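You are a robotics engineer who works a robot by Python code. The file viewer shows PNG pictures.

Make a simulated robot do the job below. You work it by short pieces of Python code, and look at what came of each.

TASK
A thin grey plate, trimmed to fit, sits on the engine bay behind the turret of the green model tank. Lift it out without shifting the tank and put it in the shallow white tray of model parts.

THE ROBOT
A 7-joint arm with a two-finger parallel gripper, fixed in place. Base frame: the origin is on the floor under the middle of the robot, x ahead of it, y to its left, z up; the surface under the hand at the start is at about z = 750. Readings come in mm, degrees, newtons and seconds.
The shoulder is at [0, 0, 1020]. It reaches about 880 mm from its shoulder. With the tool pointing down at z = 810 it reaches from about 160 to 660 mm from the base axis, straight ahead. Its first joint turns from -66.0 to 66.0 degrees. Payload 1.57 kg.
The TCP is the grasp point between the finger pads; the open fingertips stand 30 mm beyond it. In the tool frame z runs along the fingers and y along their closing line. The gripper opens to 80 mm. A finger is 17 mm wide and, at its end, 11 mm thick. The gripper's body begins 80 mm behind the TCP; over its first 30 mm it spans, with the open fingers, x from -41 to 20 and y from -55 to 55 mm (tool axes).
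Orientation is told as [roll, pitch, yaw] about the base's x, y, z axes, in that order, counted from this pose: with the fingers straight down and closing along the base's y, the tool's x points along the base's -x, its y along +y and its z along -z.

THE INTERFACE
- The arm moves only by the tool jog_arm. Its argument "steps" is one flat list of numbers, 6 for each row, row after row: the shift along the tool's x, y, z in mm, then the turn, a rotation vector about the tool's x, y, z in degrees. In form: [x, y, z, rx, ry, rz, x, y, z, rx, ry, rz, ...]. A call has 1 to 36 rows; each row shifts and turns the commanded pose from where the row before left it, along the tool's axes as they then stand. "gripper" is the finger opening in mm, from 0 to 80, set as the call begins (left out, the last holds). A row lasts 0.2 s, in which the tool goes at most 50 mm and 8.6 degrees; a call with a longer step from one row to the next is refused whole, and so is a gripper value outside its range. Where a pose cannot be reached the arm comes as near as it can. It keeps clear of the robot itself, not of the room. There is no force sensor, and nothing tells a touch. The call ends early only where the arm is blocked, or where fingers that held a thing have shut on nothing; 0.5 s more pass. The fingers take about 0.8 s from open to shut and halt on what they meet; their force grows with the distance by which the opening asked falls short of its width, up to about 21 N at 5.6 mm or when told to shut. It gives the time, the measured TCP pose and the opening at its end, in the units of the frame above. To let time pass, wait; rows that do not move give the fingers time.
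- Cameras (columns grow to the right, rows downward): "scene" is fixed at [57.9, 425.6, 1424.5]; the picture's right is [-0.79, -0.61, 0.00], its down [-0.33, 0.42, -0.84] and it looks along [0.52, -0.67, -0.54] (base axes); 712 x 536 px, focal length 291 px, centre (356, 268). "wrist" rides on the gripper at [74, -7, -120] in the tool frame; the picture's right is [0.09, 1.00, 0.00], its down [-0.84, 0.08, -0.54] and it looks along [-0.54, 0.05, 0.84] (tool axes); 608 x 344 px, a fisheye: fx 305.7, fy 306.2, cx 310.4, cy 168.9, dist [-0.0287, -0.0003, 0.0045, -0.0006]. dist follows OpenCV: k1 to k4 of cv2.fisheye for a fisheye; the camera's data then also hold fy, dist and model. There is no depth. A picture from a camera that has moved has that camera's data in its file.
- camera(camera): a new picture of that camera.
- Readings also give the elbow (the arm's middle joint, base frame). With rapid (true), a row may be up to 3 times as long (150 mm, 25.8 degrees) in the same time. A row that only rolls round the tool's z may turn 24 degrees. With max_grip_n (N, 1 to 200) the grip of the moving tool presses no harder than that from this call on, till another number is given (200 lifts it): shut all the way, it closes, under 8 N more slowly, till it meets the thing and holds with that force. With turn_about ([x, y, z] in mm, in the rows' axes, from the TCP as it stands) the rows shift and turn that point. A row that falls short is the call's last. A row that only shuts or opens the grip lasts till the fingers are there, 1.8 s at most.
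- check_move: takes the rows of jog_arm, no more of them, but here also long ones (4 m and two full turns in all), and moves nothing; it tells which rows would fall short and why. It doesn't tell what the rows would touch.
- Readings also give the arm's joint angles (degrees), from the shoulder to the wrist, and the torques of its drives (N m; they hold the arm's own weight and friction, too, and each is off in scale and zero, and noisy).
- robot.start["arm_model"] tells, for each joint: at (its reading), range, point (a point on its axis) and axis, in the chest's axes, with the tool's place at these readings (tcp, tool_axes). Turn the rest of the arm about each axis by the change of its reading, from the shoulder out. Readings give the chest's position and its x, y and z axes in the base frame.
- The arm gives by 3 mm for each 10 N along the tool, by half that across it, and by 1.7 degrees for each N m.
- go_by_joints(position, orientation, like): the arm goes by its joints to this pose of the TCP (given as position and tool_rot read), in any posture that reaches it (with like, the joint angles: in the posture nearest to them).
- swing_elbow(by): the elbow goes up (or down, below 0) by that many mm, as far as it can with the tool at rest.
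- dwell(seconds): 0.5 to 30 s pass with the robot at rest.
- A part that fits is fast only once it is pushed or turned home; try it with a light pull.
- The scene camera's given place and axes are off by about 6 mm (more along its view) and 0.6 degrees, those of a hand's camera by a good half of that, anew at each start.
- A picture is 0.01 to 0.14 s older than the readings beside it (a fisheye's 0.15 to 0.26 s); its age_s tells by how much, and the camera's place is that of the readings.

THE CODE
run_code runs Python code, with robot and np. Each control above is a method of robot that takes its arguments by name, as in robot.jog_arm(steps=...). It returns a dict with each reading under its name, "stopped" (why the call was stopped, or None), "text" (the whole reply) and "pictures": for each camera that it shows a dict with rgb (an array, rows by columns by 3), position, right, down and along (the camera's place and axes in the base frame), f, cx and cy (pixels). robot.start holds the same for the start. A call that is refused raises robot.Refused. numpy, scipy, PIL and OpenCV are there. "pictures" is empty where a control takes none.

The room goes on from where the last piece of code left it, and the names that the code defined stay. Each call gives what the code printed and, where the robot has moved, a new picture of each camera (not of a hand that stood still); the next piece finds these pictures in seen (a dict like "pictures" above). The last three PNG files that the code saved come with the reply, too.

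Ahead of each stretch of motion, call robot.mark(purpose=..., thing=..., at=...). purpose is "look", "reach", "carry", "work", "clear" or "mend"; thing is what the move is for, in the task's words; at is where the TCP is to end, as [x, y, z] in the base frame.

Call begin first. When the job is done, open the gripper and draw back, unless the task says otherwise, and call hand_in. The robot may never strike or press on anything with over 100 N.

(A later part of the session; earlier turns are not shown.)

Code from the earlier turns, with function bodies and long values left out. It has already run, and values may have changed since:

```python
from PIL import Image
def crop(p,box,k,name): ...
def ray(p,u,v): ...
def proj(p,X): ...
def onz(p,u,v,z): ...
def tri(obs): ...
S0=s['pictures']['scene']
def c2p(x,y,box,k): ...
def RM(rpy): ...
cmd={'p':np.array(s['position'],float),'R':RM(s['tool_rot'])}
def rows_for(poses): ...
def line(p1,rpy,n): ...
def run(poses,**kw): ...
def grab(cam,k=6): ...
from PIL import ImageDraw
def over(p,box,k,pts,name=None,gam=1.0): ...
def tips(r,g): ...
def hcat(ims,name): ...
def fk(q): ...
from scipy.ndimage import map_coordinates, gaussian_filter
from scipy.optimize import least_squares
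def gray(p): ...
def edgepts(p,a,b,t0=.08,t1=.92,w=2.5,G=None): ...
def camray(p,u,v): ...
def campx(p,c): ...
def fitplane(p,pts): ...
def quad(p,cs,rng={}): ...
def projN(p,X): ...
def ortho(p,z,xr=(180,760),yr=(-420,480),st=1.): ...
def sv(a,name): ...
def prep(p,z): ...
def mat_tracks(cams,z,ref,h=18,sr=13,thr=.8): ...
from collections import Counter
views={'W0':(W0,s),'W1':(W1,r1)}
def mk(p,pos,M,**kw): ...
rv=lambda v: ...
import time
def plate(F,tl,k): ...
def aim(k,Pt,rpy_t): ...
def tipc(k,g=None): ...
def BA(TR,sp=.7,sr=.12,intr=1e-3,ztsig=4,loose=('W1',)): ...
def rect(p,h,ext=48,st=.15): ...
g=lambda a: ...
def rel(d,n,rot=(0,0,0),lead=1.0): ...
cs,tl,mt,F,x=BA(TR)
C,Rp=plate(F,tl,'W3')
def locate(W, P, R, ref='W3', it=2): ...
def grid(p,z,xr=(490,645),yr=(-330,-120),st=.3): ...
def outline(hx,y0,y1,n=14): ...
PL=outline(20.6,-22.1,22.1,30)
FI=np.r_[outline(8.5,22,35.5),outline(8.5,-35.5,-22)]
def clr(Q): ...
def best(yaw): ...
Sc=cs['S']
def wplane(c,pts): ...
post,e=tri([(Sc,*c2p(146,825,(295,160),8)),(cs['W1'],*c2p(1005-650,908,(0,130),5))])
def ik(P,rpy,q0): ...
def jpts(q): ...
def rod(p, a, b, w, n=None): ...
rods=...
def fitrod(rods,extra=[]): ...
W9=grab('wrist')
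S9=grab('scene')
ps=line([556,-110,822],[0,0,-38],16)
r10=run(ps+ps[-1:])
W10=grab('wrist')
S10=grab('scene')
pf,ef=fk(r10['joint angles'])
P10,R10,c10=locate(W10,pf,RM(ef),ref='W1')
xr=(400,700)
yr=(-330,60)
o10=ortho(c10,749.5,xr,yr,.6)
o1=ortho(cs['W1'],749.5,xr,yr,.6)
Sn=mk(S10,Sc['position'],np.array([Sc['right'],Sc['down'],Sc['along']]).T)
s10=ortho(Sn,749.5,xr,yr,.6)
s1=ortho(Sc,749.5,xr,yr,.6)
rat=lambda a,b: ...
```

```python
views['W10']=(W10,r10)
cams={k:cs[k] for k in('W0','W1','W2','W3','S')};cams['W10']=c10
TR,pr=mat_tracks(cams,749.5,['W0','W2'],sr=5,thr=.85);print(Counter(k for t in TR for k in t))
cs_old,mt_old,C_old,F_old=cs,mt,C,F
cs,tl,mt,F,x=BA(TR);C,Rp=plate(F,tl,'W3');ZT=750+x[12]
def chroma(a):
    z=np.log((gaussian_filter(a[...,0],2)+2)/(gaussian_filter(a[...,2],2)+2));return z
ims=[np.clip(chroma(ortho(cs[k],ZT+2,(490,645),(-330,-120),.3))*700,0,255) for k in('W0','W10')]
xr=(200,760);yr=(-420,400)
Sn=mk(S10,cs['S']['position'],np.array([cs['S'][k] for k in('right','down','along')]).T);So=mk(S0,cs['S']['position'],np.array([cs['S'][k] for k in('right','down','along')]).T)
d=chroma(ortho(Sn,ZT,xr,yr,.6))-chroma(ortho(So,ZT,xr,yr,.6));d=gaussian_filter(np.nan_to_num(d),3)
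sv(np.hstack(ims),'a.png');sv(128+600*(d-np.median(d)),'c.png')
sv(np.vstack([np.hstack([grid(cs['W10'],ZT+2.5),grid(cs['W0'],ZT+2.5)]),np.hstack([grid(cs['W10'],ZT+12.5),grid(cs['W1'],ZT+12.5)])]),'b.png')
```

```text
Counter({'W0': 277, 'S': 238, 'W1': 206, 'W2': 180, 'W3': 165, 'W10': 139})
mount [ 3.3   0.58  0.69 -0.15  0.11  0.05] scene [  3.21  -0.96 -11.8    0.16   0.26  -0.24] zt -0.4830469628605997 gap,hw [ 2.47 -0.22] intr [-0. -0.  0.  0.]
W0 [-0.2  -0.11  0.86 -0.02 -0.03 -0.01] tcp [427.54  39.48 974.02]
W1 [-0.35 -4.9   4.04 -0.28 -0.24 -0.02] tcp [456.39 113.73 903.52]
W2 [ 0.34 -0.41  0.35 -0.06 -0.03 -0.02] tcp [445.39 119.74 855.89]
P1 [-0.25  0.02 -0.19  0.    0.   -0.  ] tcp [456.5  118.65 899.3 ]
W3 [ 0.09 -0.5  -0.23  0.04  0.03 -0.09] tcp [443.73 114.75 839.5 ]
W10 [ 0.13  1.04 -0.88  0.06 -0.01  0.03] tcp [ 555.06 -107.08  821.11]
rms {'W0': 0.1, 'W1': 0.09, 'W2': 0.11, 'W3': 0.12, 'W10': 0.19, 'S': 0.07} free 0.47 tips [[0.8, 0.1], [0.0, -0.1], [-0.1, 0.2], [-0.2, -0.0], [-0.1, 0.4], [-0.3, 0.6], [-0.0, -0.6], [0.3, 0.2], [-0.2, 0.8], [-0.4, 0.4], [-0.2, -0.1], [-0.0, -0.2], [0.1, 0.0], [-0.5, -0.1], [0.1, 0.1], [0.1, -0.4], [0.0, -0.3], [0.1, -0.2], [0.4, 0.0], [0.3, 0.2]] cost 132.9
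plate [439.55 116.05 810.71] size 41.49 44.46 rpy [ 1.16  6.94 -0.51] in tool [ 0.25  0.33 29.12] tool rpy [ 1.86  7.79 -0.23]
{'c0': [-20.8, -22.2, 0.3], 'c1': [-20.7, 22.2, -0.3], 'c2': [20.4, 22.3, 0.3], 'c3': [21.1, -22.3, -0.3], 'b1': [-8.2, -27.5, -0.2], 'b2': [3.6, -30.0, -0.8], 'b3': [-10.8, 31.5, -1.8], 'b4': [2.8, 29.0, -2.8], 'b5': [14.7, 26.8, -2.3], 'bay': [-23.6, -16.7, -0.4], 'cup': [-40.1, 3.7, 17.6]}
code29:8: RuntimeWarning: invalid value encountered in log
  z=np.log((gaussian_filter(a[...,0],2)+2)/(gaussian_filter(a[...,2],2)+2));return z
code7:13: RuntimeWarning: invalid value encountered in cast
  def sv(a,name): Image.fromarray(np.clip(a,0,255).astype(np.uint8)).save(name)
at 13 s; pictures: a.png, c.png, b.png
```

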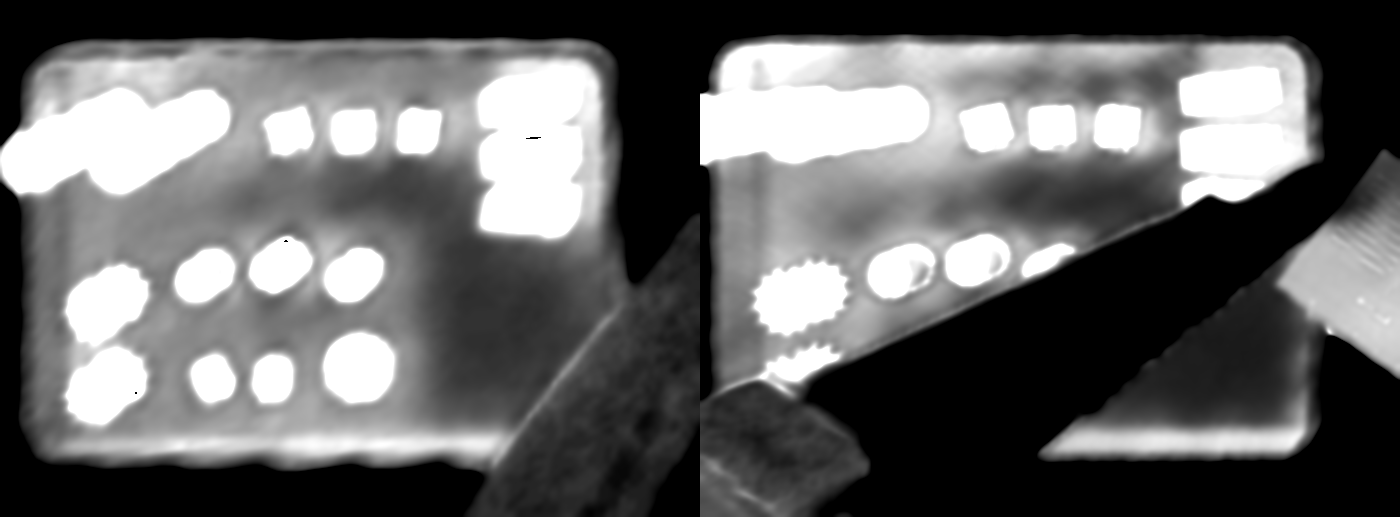

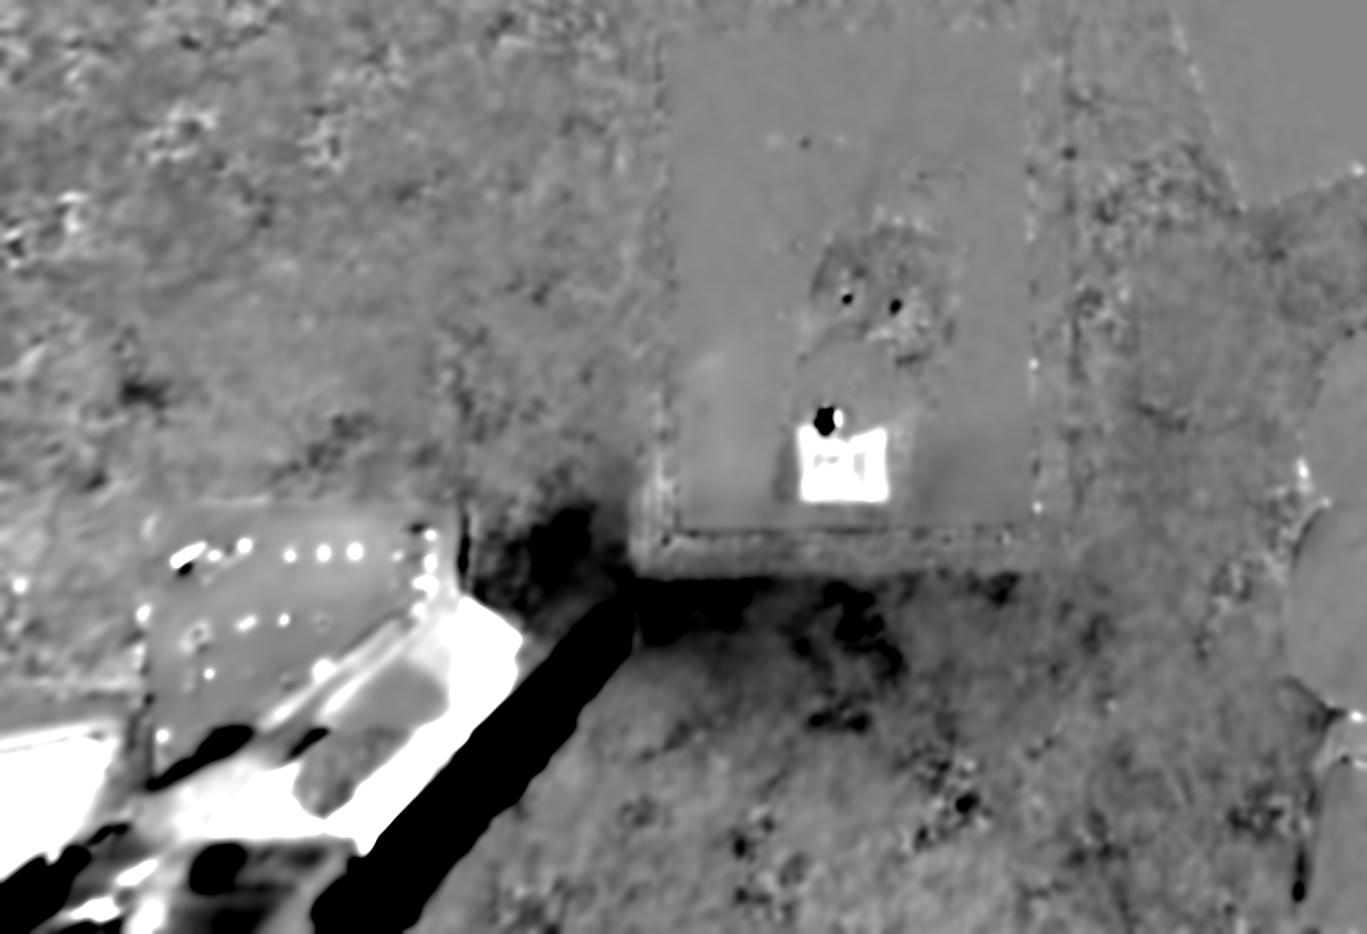

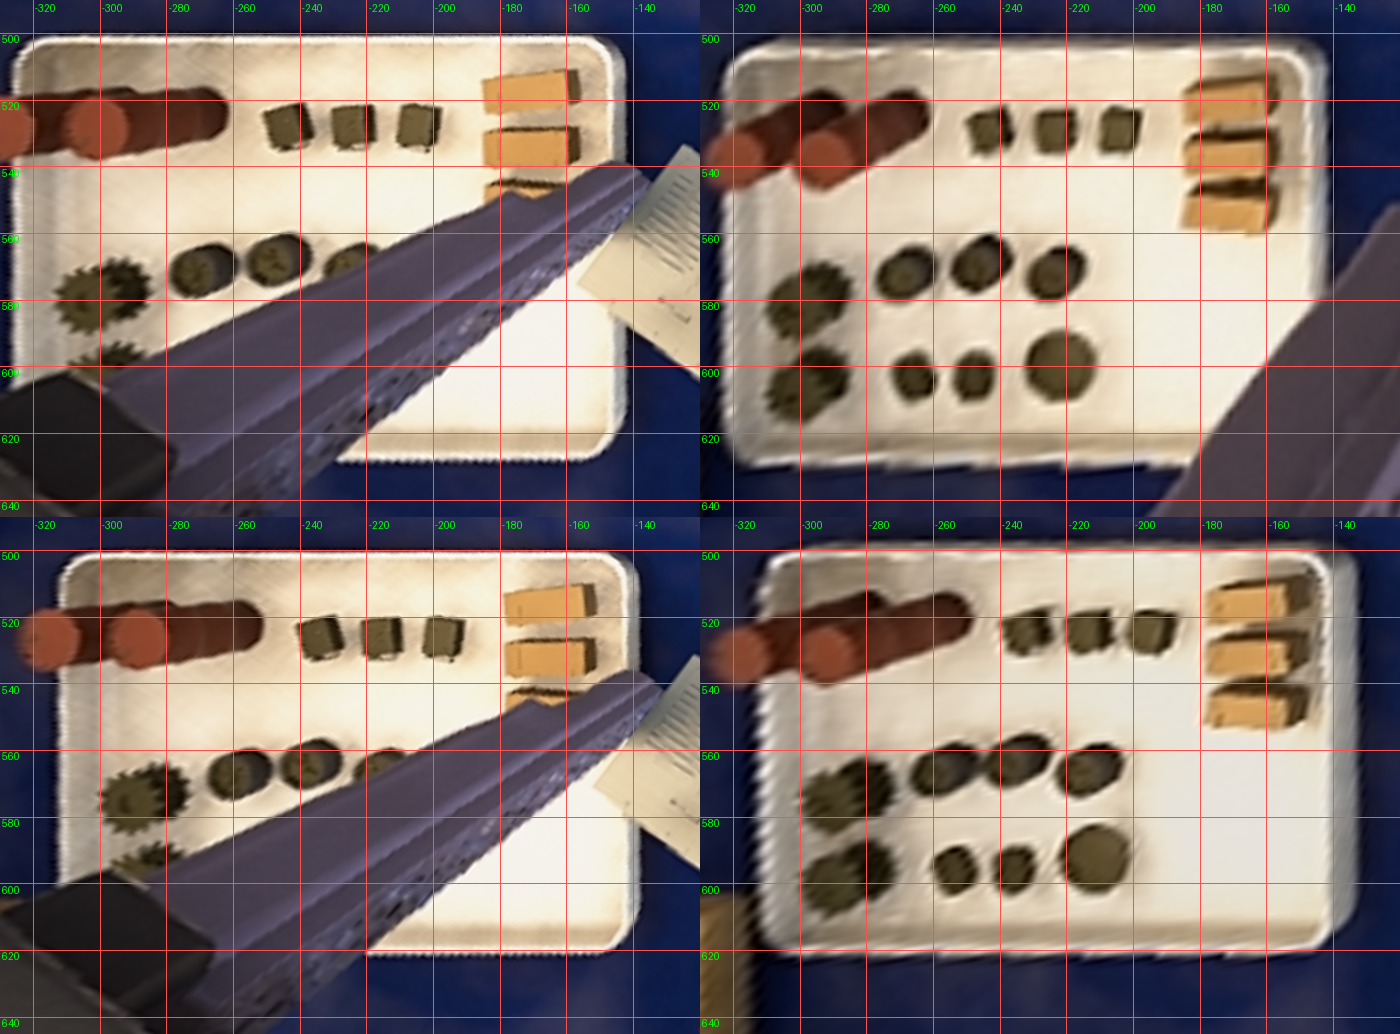

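```python
lin=lambda a:(np.clip(a,0,255)/255)**2.2
def sc(S): return mk(S,cs['S']['position'],np.array([cs['S'][k] for k in('right','down','along')]).T)
xr=(350,720);yr=(-330,250);st=.8
def lr(A,B,z=ZT,sg=5):
    a=lin(ortho(A,z,xr,yr,st));b=lin(ortho(B,z,xr,yr,st))
    L=np.log((gaussian_filter(a,(1.5,1.5,0))+1e-3)/(gaussian_filter(b,(1.5,1.5,0))+1e-3));L-=np.median(L[60:170,20:200].reshape(-1,3),0);return L
def tick(a):
    im=Image.fromarray(np.clip(a,0,255).astype(np.uint8)).convert('RGB');d=ImageDraw.Draw(im)
    for xx in range(400,720,50):
        for yy in range(-300,250,50):
            u,v=(yy-yr[0])/st,(xx-xr[0])/st;d.ellipse([u-1,v-1,u+1,v+1],fill=(255,0,0))
            if xx==400:d.text((u,v-14),str(yy),fill=(0,255,0))
            if yy==-300:d.text((u-28,v),str(xx),fill=(0,255,0))
    return np.array(im)
L1=lr(sc(S10),sc(S9));L2=lr(cs['W10'],cs['W2']);L3=lr(sc(S10),sc(S0));L4=lr(cs['W10'],cs['W1'])
sv(np.vstack([np.hstack([tick(160+200*L[...,1]),tick(140+500*gaussian_filter(L[...,1]-L[...,2],3))]) for L in(L1,L3,L4)]),'a.png')
hcat([over(S10,(325,165,395,235),10,[],gam=1.4),over(S0,(325,165,395,235),10,[],gam=1.4)],'b.png')
```

```text
at 13 s; pictures: a.png, b.png
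```

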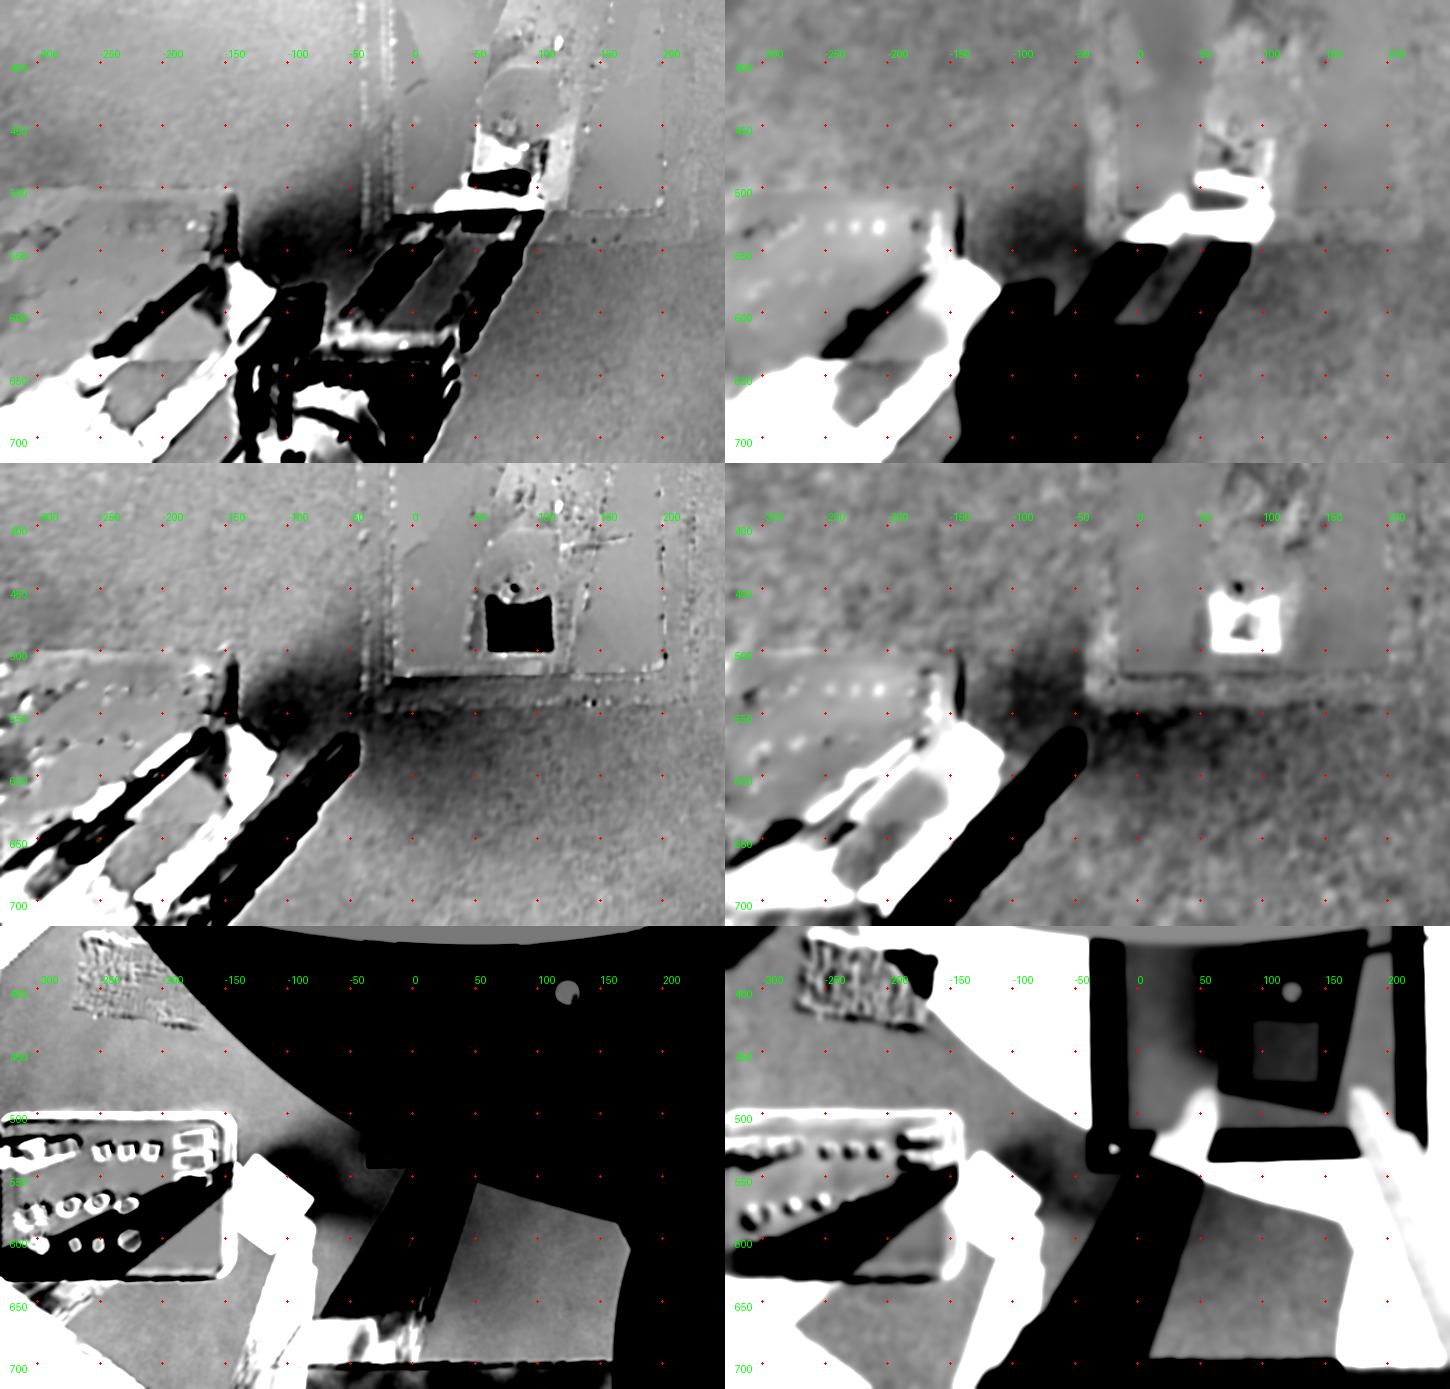

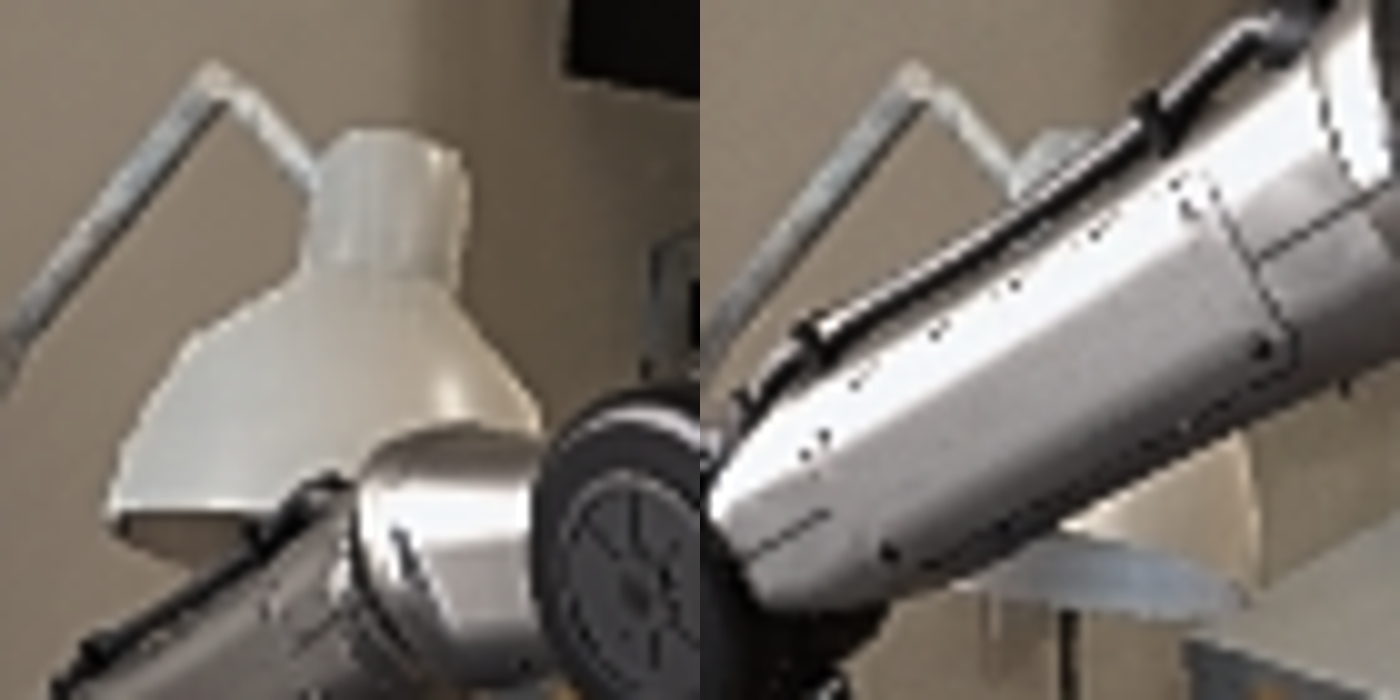

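```python
Sc=cs['S']
a0,dv=ray(Sc,357.6,220.3);dl=ray(Sc,335.3,216.2)[1];dr=ray(Sc,380,224.5)[1]
e1=dr-dl;e1-=dv*(e1@dv);half=np.linalg.norm(dr-dl)/2;e1/=np.linalg.norm(e1);dn=np.cross(dv,e1);ax=np.cos(.165)*dn-np.sin(.165)*dv;e2=np.cross(ax,e1)
def shade(t):
    c=a0+dv*t;R_=half*t;th=np.linspace(0,2*np.pi,60)
    return np.vstack([c-ax*h*R_+R_*k*(np.outer(np.cos(th),e1)+np.outer(np.sin(th),e2)) for h,k in[(0,1),(.3,.96),(.6,.86),(.9,.68),(1.25,.35),(1.85,.35)]])
def armballs(q):
    J=jpts(q);w=J[5];u=(J[4]-w)/np.linalg.norm(J[4]-w);up=np.array([0,0,1.])-u*u[2];up/=np.linalg.norm(up)
    B=[(w,42),(J[6],42),(J[3],75)]
    for d in range(20,230,15):
        rr=24+d*.085;B+=[(w+u*d,rr),(w+u*d+up*(rr+4),7)]
    return B
def clear(q,t): 
    Sx=shade(t);return min(np.linalg.norm(Sx-c,axis=1).min()-r_ for c,r_ in armballs(q))
def ik2(P,rpy,ez):
    f=lambda q:np.r_[fk(q)[0]-P,5*(fk(q)[1]-rpy),jpts(q)[3][2]-ez]
    return least_squares(f,np.array([16,60,25,35,0,60,25.])).x
ts=(840,870,900,930,960);print([(a0+dv*t).round().tolist() for t in ts],ax)
for z in(782,800):
  for ez in(1135,1110,1085,1060):
    q=ik2(np.array([586.5,-179,z]),np.array([0,0,-42]),ez);print(z,ez,q.round(),[round(clear(q,t)) for t in ts])
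q=np.array(r10['joint angles']);print('now',[round(clear(q,t)) for t in ts])
for ez in(1150,1120,1090):print(ez,ik2(np.array([555,-108,822]),np.array([0,0,-38]),ez).round())
im=over(S10,(300,160,430,290),8,[proj(Sc,X) for X in shade(920)]);d=ImageDraw.Draw(im)
for c,r_ in armballs(q):
    u,v=(proj(Sc,c)+.5-[300,160])*8;rr=r_/((c-Sc['position'])@Sc['along'])*291*8;d.ellipse([u-rr,v-rr,u+rr,v+rr],outline=(0,255,0))
im.save('a.png')
```

```text
[[518.0, -184.0, 1102.0], [535.0, -206.0, 1091.0], [551.0, -228.0, 1079.0], [568.0, -249.0, 1067.0], [585.0, -271.0, 1055.0]] [-0.19  0.53 -0.83]
782 1135 [17. 69. -3. 56.  0. 57. 25.] [0, 12, 24, 37, 49]
782 1110 [17. 57. 27. 33.  0. 63. 25.] [14, 23, 33, 43, 52]
782 1085 [17. 55. 39. 18.  0. 68. 25.] [28, 35, 42, 49, 52]
782 1060 [17. 55. 46.  5.  0. 73. 25.] [37, 35, 42, 49, 52]
800 1135 [17. 59. 16. 44.  0. 61. 25.] [-2, 8, 18, 29, 36]
800 1110 [17. 54. 33. 26.  0. 67. 25.] [10, 18, 26, 34, 36]
800 1085 [17. 53. 43. 13.  0. 72. 25.] [21, 20, 28, 34, 36]
800 1060 [17. 54. 48.  1.  0. 77. 25.] [21, 20, 28, 34, 36]
now [24, 41, 51, 61, 75]
1150 [11. 36. 52. 30.  0. 63. 27.]
1120 [11. 34. 63. 13.  0. 69. 27.]
1090 [11. 36. 71. -2.  0. 75. 27.]
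at 13 s; pictures: a.png
```

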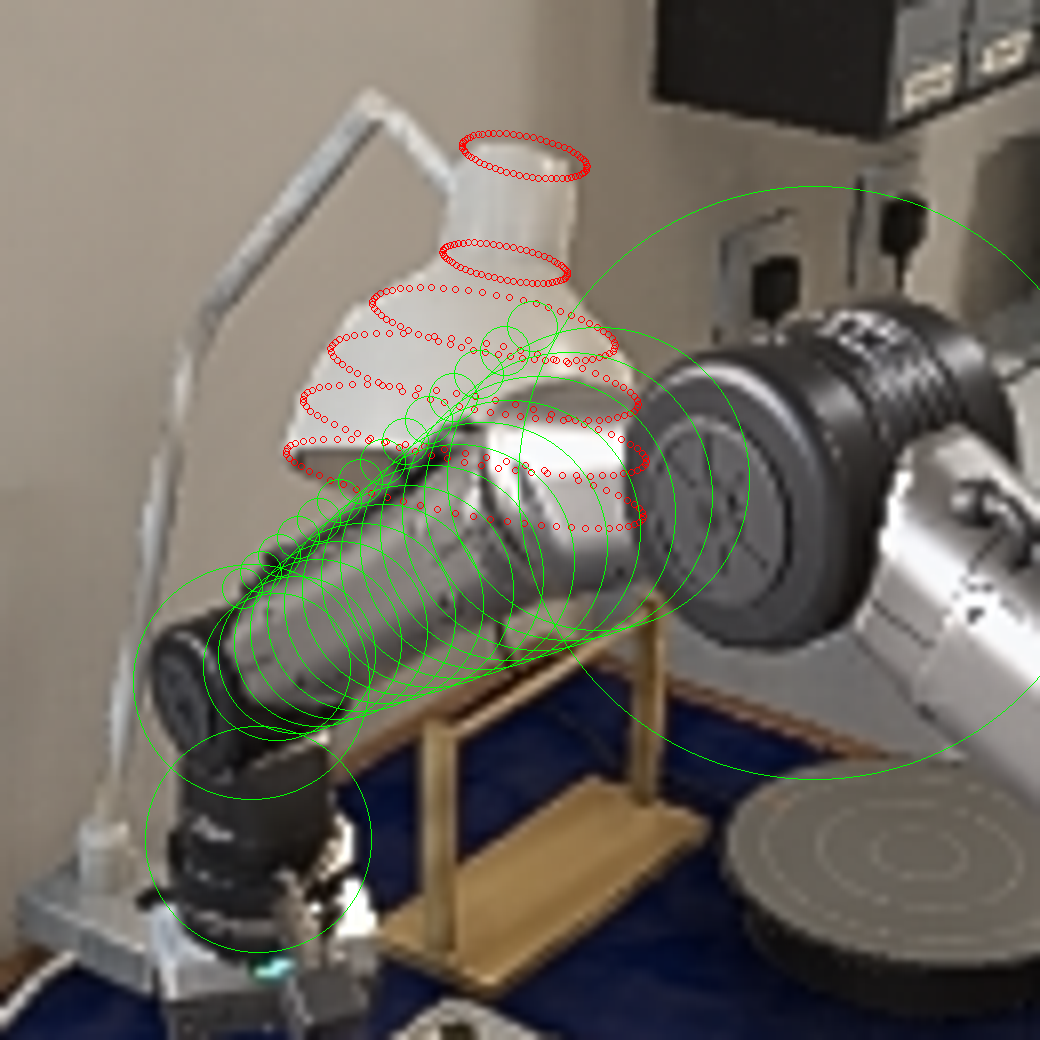

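```python
OB=dict(xw=619.3,yw=-143.7,circ=[(599,-220.5,10),(571,-221.5,7.5)],box=(541,554.2,-179,-155))
res_={yaw:best(yaw) for yaw in range(-50,-35,2)};print(res_)
yaw=max(res_,key=lambda k:res_[k][0]);G=np.array([res_[yaw][1],res_[yaw][2],ZT+2.5+30]);print(yaw,G)
T,e=aim('W10',G+[0,0,16.5],[0,0,yaw]);print(T,e)
ps=line(T,e,8);z0=cmd['p'][2]
for i,(p_,R_) in enumerate(ps): p_[2]=z0+(T[2]-z0)*(.5-.5*np.cos(np.pi*min(1,(i+1)/6.5)))
robot.mark(purpose='carry',thing='thin grey plate',at=list(G))
r11=run(ps+ps[-1:])
time.sleep(.35)
W11=grab('wrist');S11=grab('scene');pf,ef=fk(r11['joint angles']);print(pf,ef)
P11,R11,c11=locate(W11,pf,RM(ef),ref='W10');locate(W11,pf,RM(ef),ref='W0')
crop(W11,(130,0,450,260),4,'w.png');crop(S11,(280,160,420,340),6,'s.png')
```

```text
{-50: array([   3.12,  583.5 , -185.5 ,    3.12,    3.14]), -48: array([   3.14,  583.5 , -184.5 ,    3.14,    3.14]), -46: array([   2.86,  585.  , -182.  ,    3.  ,    2.86]), -44: array([   2.88,  585.5 , -180.5 ,    2.96,    2.88]), -42: array([   3.11,  586.  , -179.  ,    3.11,    3.21]), -40: array([   2.64,  584.5 , -179.  ,    2.65,    2.64]), -38: array([   2.09,  583.  , -179.  ,    2.1 ,    2.09]), -36: array([   1.58,  582.  , -179.  ,    1.92,    1.58])}
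-48 [ 583.5  -184.5   782.02]
[ 584.44 -187.42  799.4 ] [  0.13   0.05 -48.21]
t: 15.3
position: [583.3, -185.2, 798.1]
tool_rot: [0.2, -0.3, -48.2]
finger_gap: 43.3
joint angles: [17.6, 62.5, 7.3, 50.9, 0.1, 59.1, 30.5]
joint torques: [0.0, -16.65, -9.87, -4.62, -0.03, 0.23, 0.06]
elbow: [330.6, -106.3, 1142.7]
joints allow a turn about the tool's z of: [140.0, -200.0]
chest position: [-1.6, 0.0, 1019.3]
chest axes: [[1.0, 0.0, 0.0], [0.0, 1.0, 0.0], [0.0, 0.0, 1.0]]
cmd [ 584.44 -187.42  799.4 ]
[ 583.74 -184.86  797.63] [  0.17  -0.13 -48.14]
n 62 rms 0.2 tcp [ 584.85 -186.35  797.67] [  0.23  -0.24 -48.16]
n 72 rms 0.26 tcp [ 584.94 -186.31  797.62] [  0.22  -0.3  -48.18]
at 15 s; pictures: scene, wrist, w.png, s.png
```

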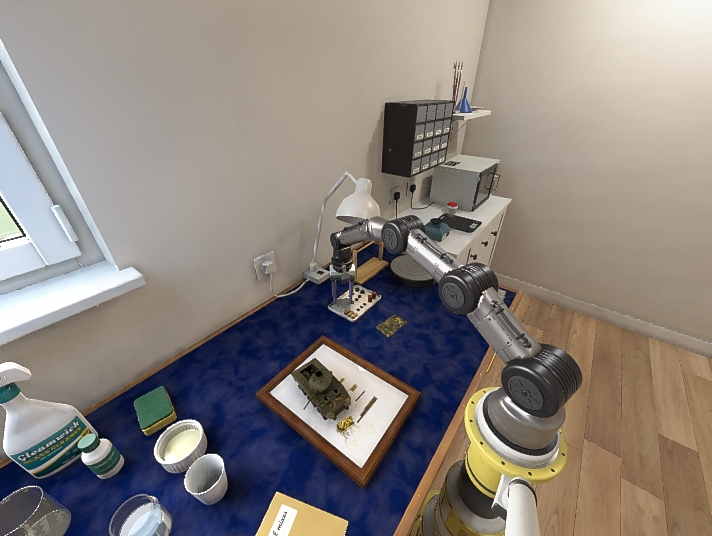

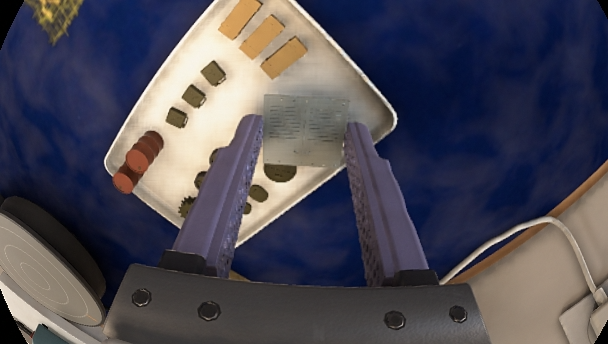

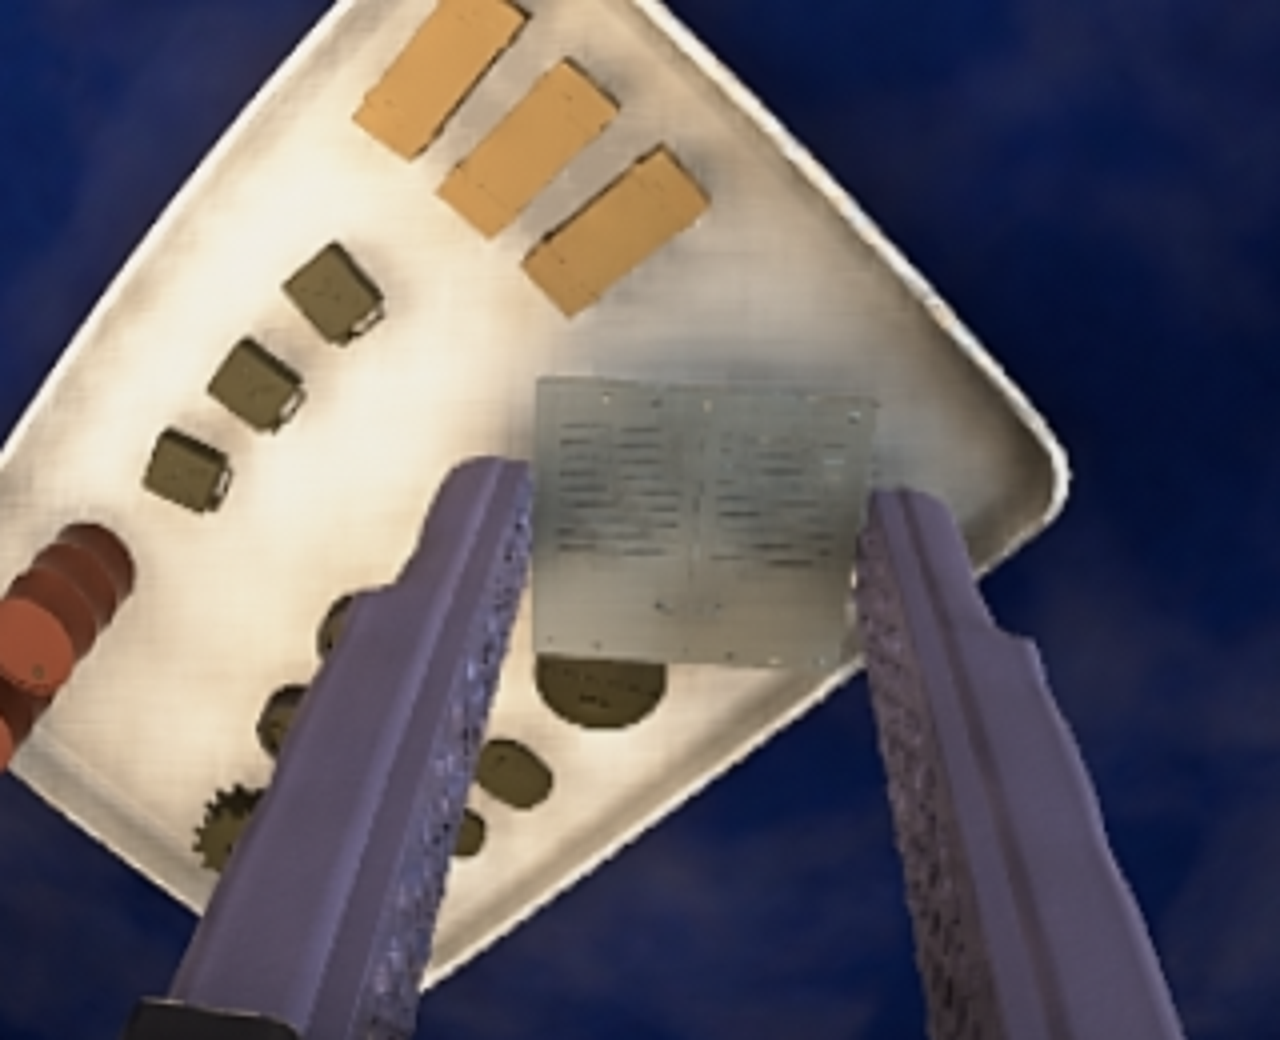

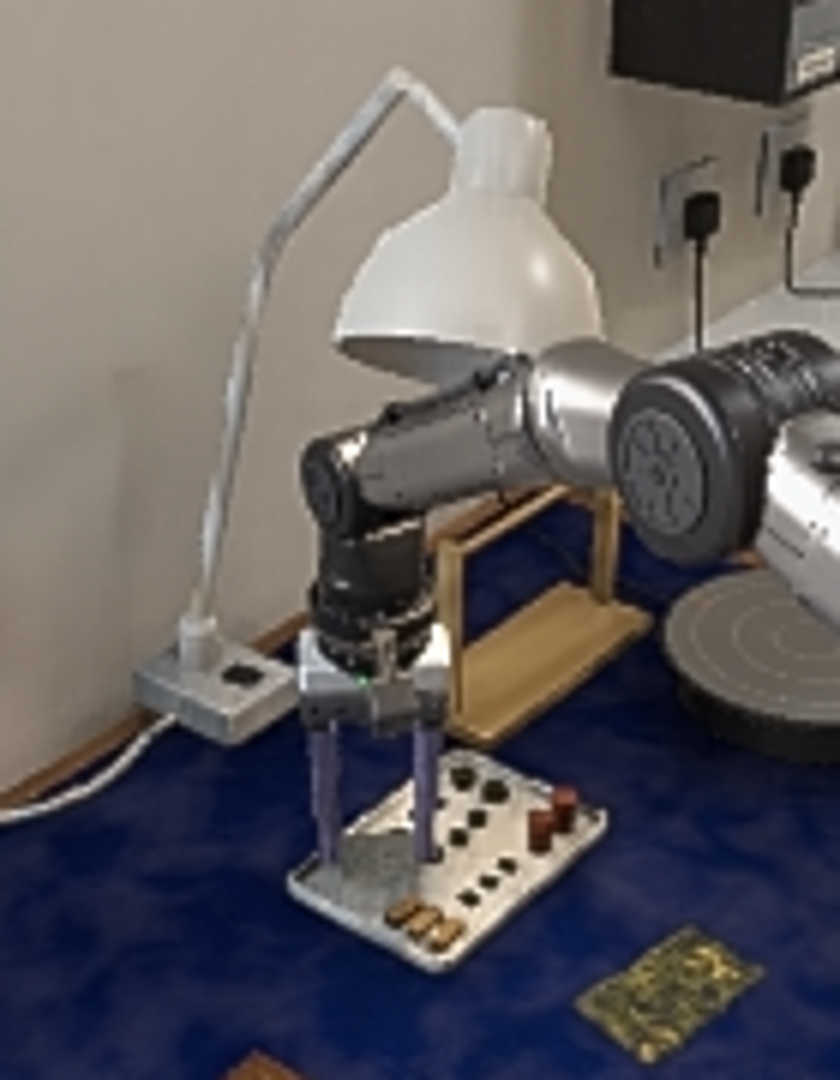

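```python
def foot(c,z,Gx,yaw,xr=(535,635),yr=(-245,-135),st=.17):
    im=Image.fromarray(np.clip(ortho(c,z,xr,yr,st),0,255).astype(np.uint8));d=ImageDraw.Draw(im);R=rv([0,0,yaw])[:2,:2]
    for Q,col in((PL,(255,0,0)),(FI,(0,200,0))):
        for a,b in Q@R.T+Gx[:2]:
            u,v=(b-yr[0])/st,(a-xr[0])/st;d.ellipse([u-1,v-1,u+1,v+1],fill=col)
    for a,b,r_ in OB['circ']:
        u,v=(b-yr[0])/st,(a-xr[0])/st;d.ellipse([u-r_/st,v-r_/st,u+r_/st,v+r_/st],outline=(0,200,255))
    v=(OB['xw']-xr[0])/st;u=(OB['yw']-yr[0])/st;d.line([0,v,u,v,u,0],fill=(0,200,255))
    return np.array(im)
sv(np.vstack([np.hstack([foot(c11,ZT+2.5,G,yaw),foot(c11,ZT+12.5,G,yaw)]),np.hstack([foot(cs['W0'],ZT+4,G,yaw),foot(cs['W10'],ZT+2.5,G,yaw)])]),'a.png')
print(P11+30*R11[:,2],G,ZT)
```

```text
[ 585.02 -186.37  767.67] [ 583.5  -184.5   782.02] 749.5169530371394
at 15 s; pictures: a.png
```

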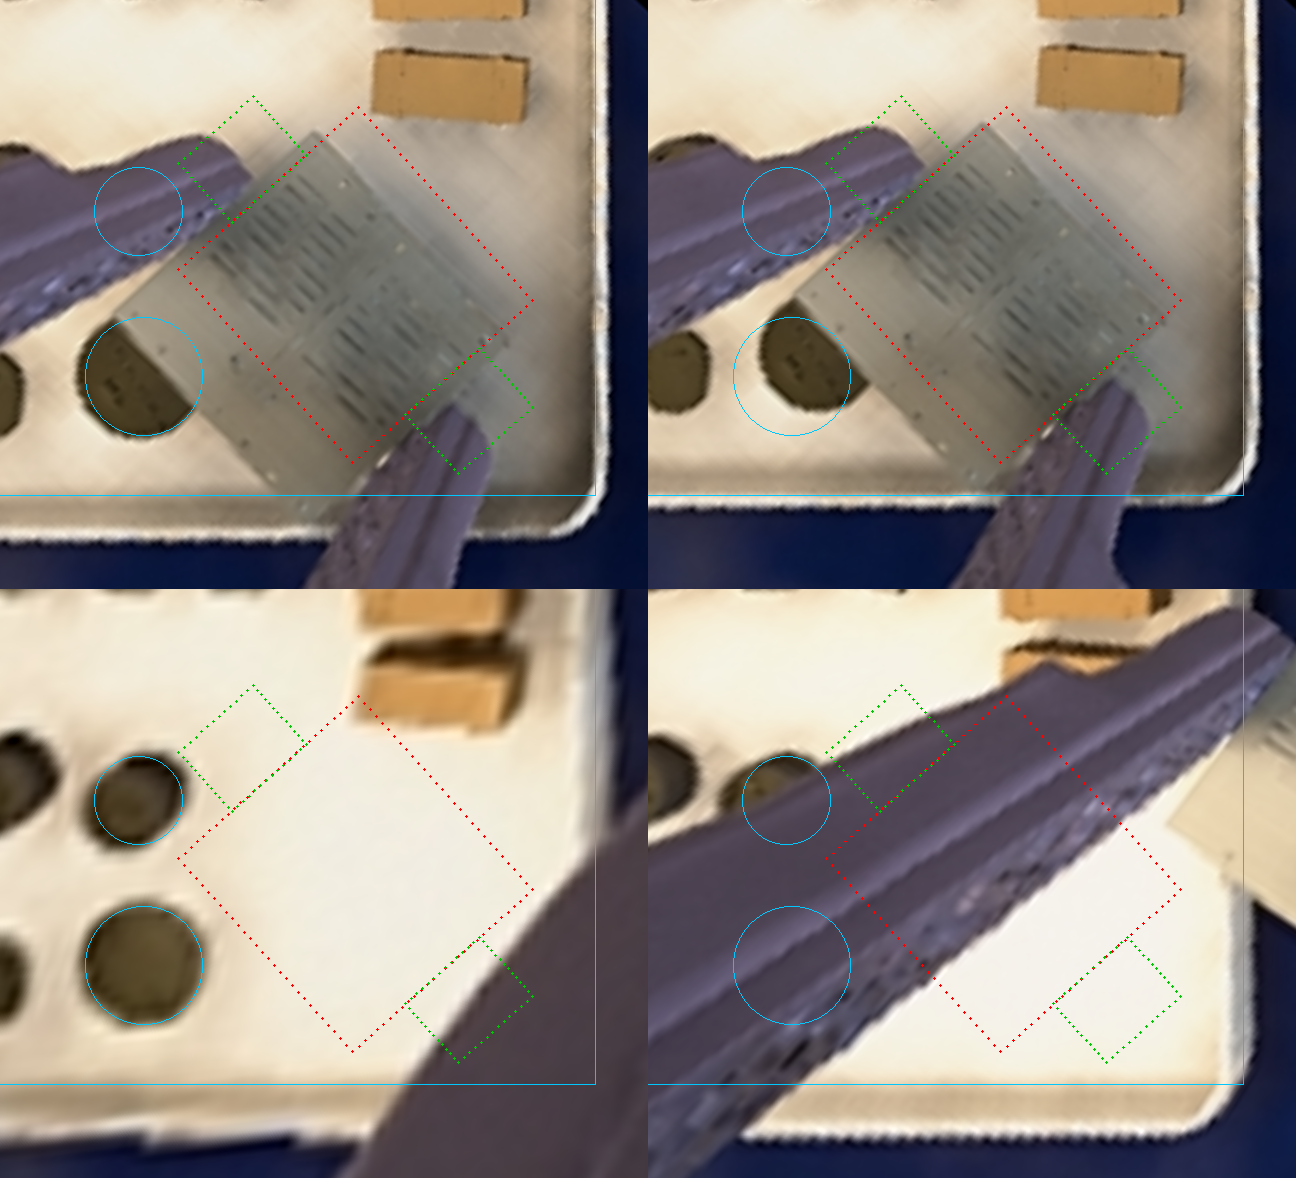

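```python
d=np.array([584.2,-183.8,751.8])-(P11+30*R11[:,2])
robot.mark(purpose='carry',thing='thin grey plate',at=[584.2,-183.8,781.8])
ps=rel(cmd['R'].T@d,6,rot=(-.2,.2,0),lead=.5)
r12=run(ps+ps[-1:])
time.sleep(.35)
W12=grab('wrist');pf,ef=fk(r12['joint angles']);print(pf,ef)
P12,R12,c12=locate(W12,P11+d,RM(ef),ref='W10');print(d,P12-P11)
crop(W12,(130,0,450,260),4,'w.png')
```

```text
t: 16.8
position: [584.0, -184.1, 784.7]
tool_rot: [-0.1, 0.2, -48.2]
finger_gap: 43.3
joint angles: [17.4, 63.8, 7.6, 50.3, 0.0, 58.5, 30.8]
joint torques: [-0.17, -14.44, -8.88, -4.17, 0.04, 0.16, 0.16]
elbow: [335.2, -105.5, 1132.4]
joints allow a turn about the tool's z of: [140.0, -200.0]
chest position: [-1.7, 0.0, 1019.3]
chest axes: [[1.0, 0.0, 0.0001], [0.0, 1.0, 0.0], [-0.0001, 0.0, 1.0]]
cmd [ 583.62 -184.85  783.54]
[ 583.44 -182.87  784.16] [ -0.1    0.17 -48.19]
n 51 rms 0.52 tcp [ 584.83 -185.13  783.5 ] [ -0.08   0.11 -48.14]
[ -0.82   2.57 -15.87] [ -0.01   1.23 -14.17]
at 17 s; pictures: scene, wrist, w.png
```

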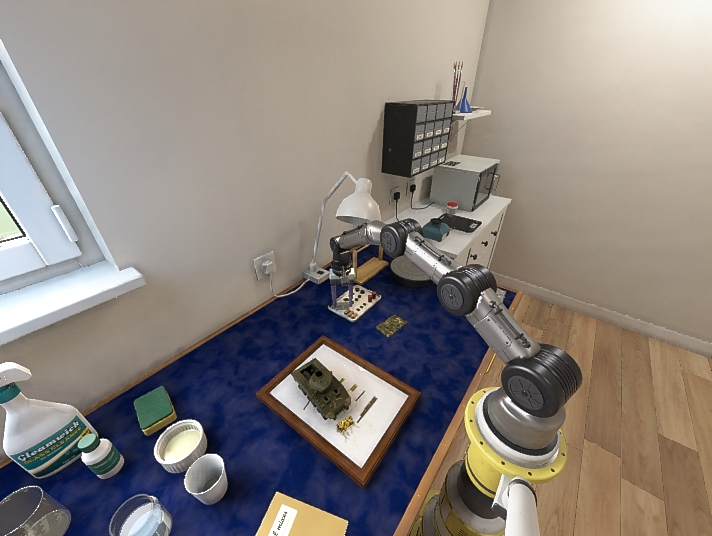

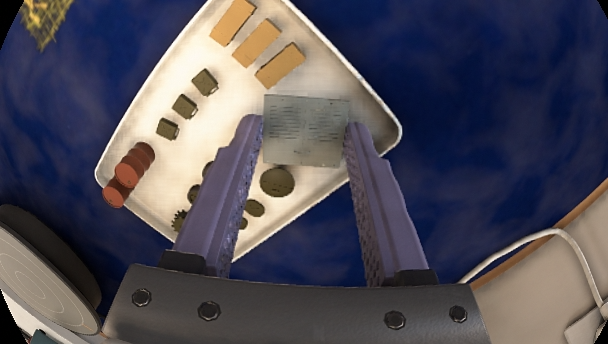

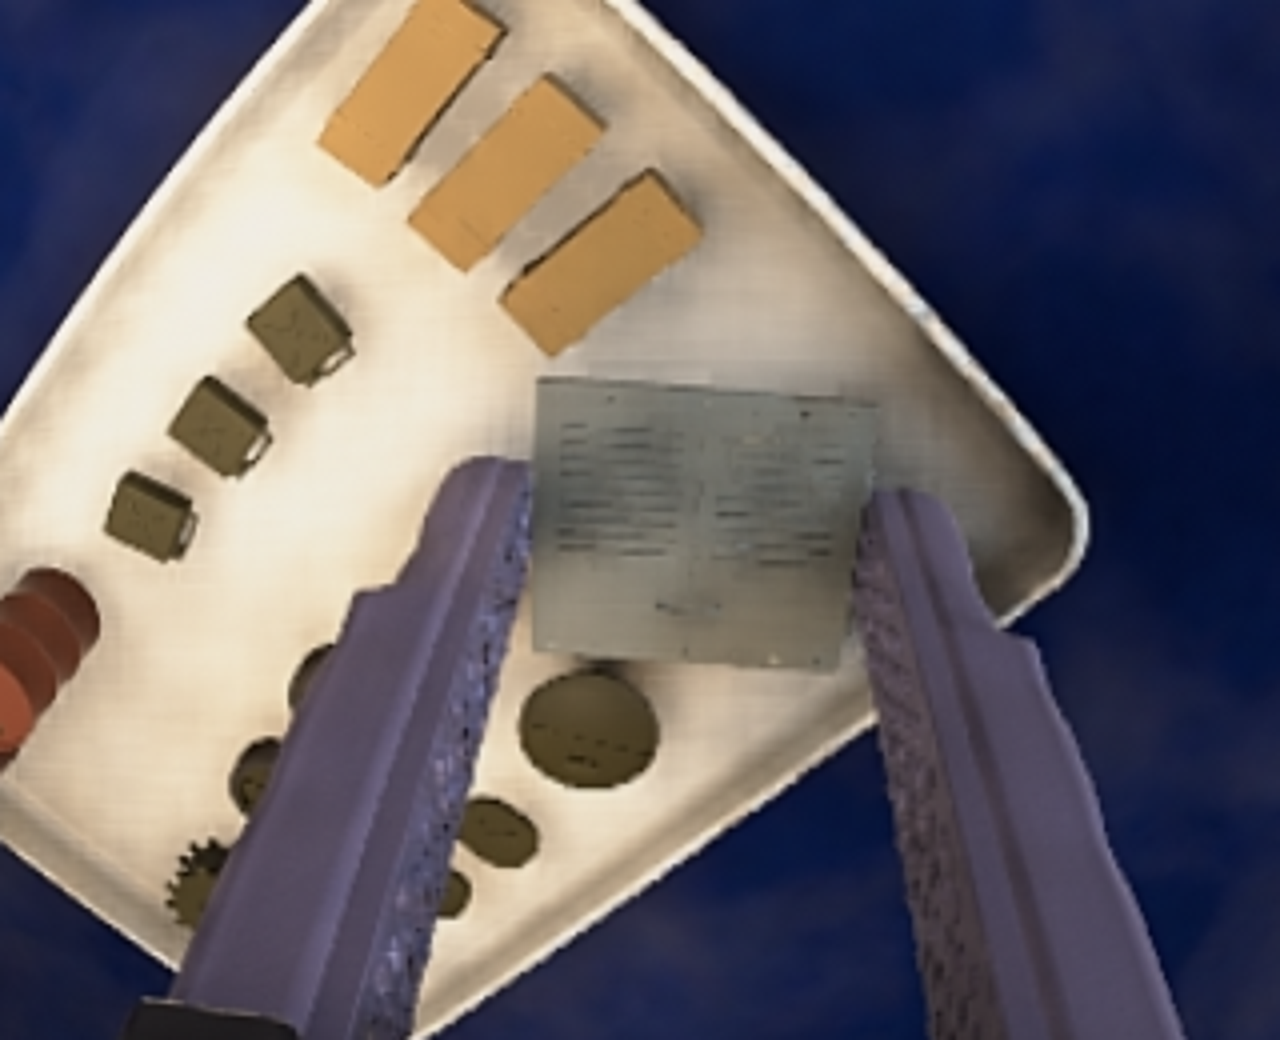

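```python
robot.mark(purpose='clear',thing='thin grey plate',at=[520,-60,860])
r13=run([(cmd['p'],cmd['R'])]+rel((0,0,-17),3),gripper=48)
W13=grab('wrist')
crop(W13,(130,0,450,260),4,'w.png')
```

```text
t: 18.2
position: [581.8, -182.5, 798.8]
tool_rot: [-0.1, 0.2, -48.2]
finger_gap: 47.7
joint angles: [17.4, 62.3, 7.3, 50.9, 0.0, 59.6, 30.8]
joint torques: [-0.17, -16.4, -9.94, -4.61, -0.01, 0.4, 0.15]
elbow: [330.6, -104.3, 1141.3]
joints allow a turn about the tool's z of: [140.0, -200.0]
chest position: [-1.6, 0.0, 1019.3]
chest axes: [[1.0, 0.0, 0.0], [0.0, 1.0, 0.0], [0.0, 0.0, 1.0]]
cmd [ 583.66 -184.83  800.54]
at 18 s; pictures: scene, wrist, w.png
```

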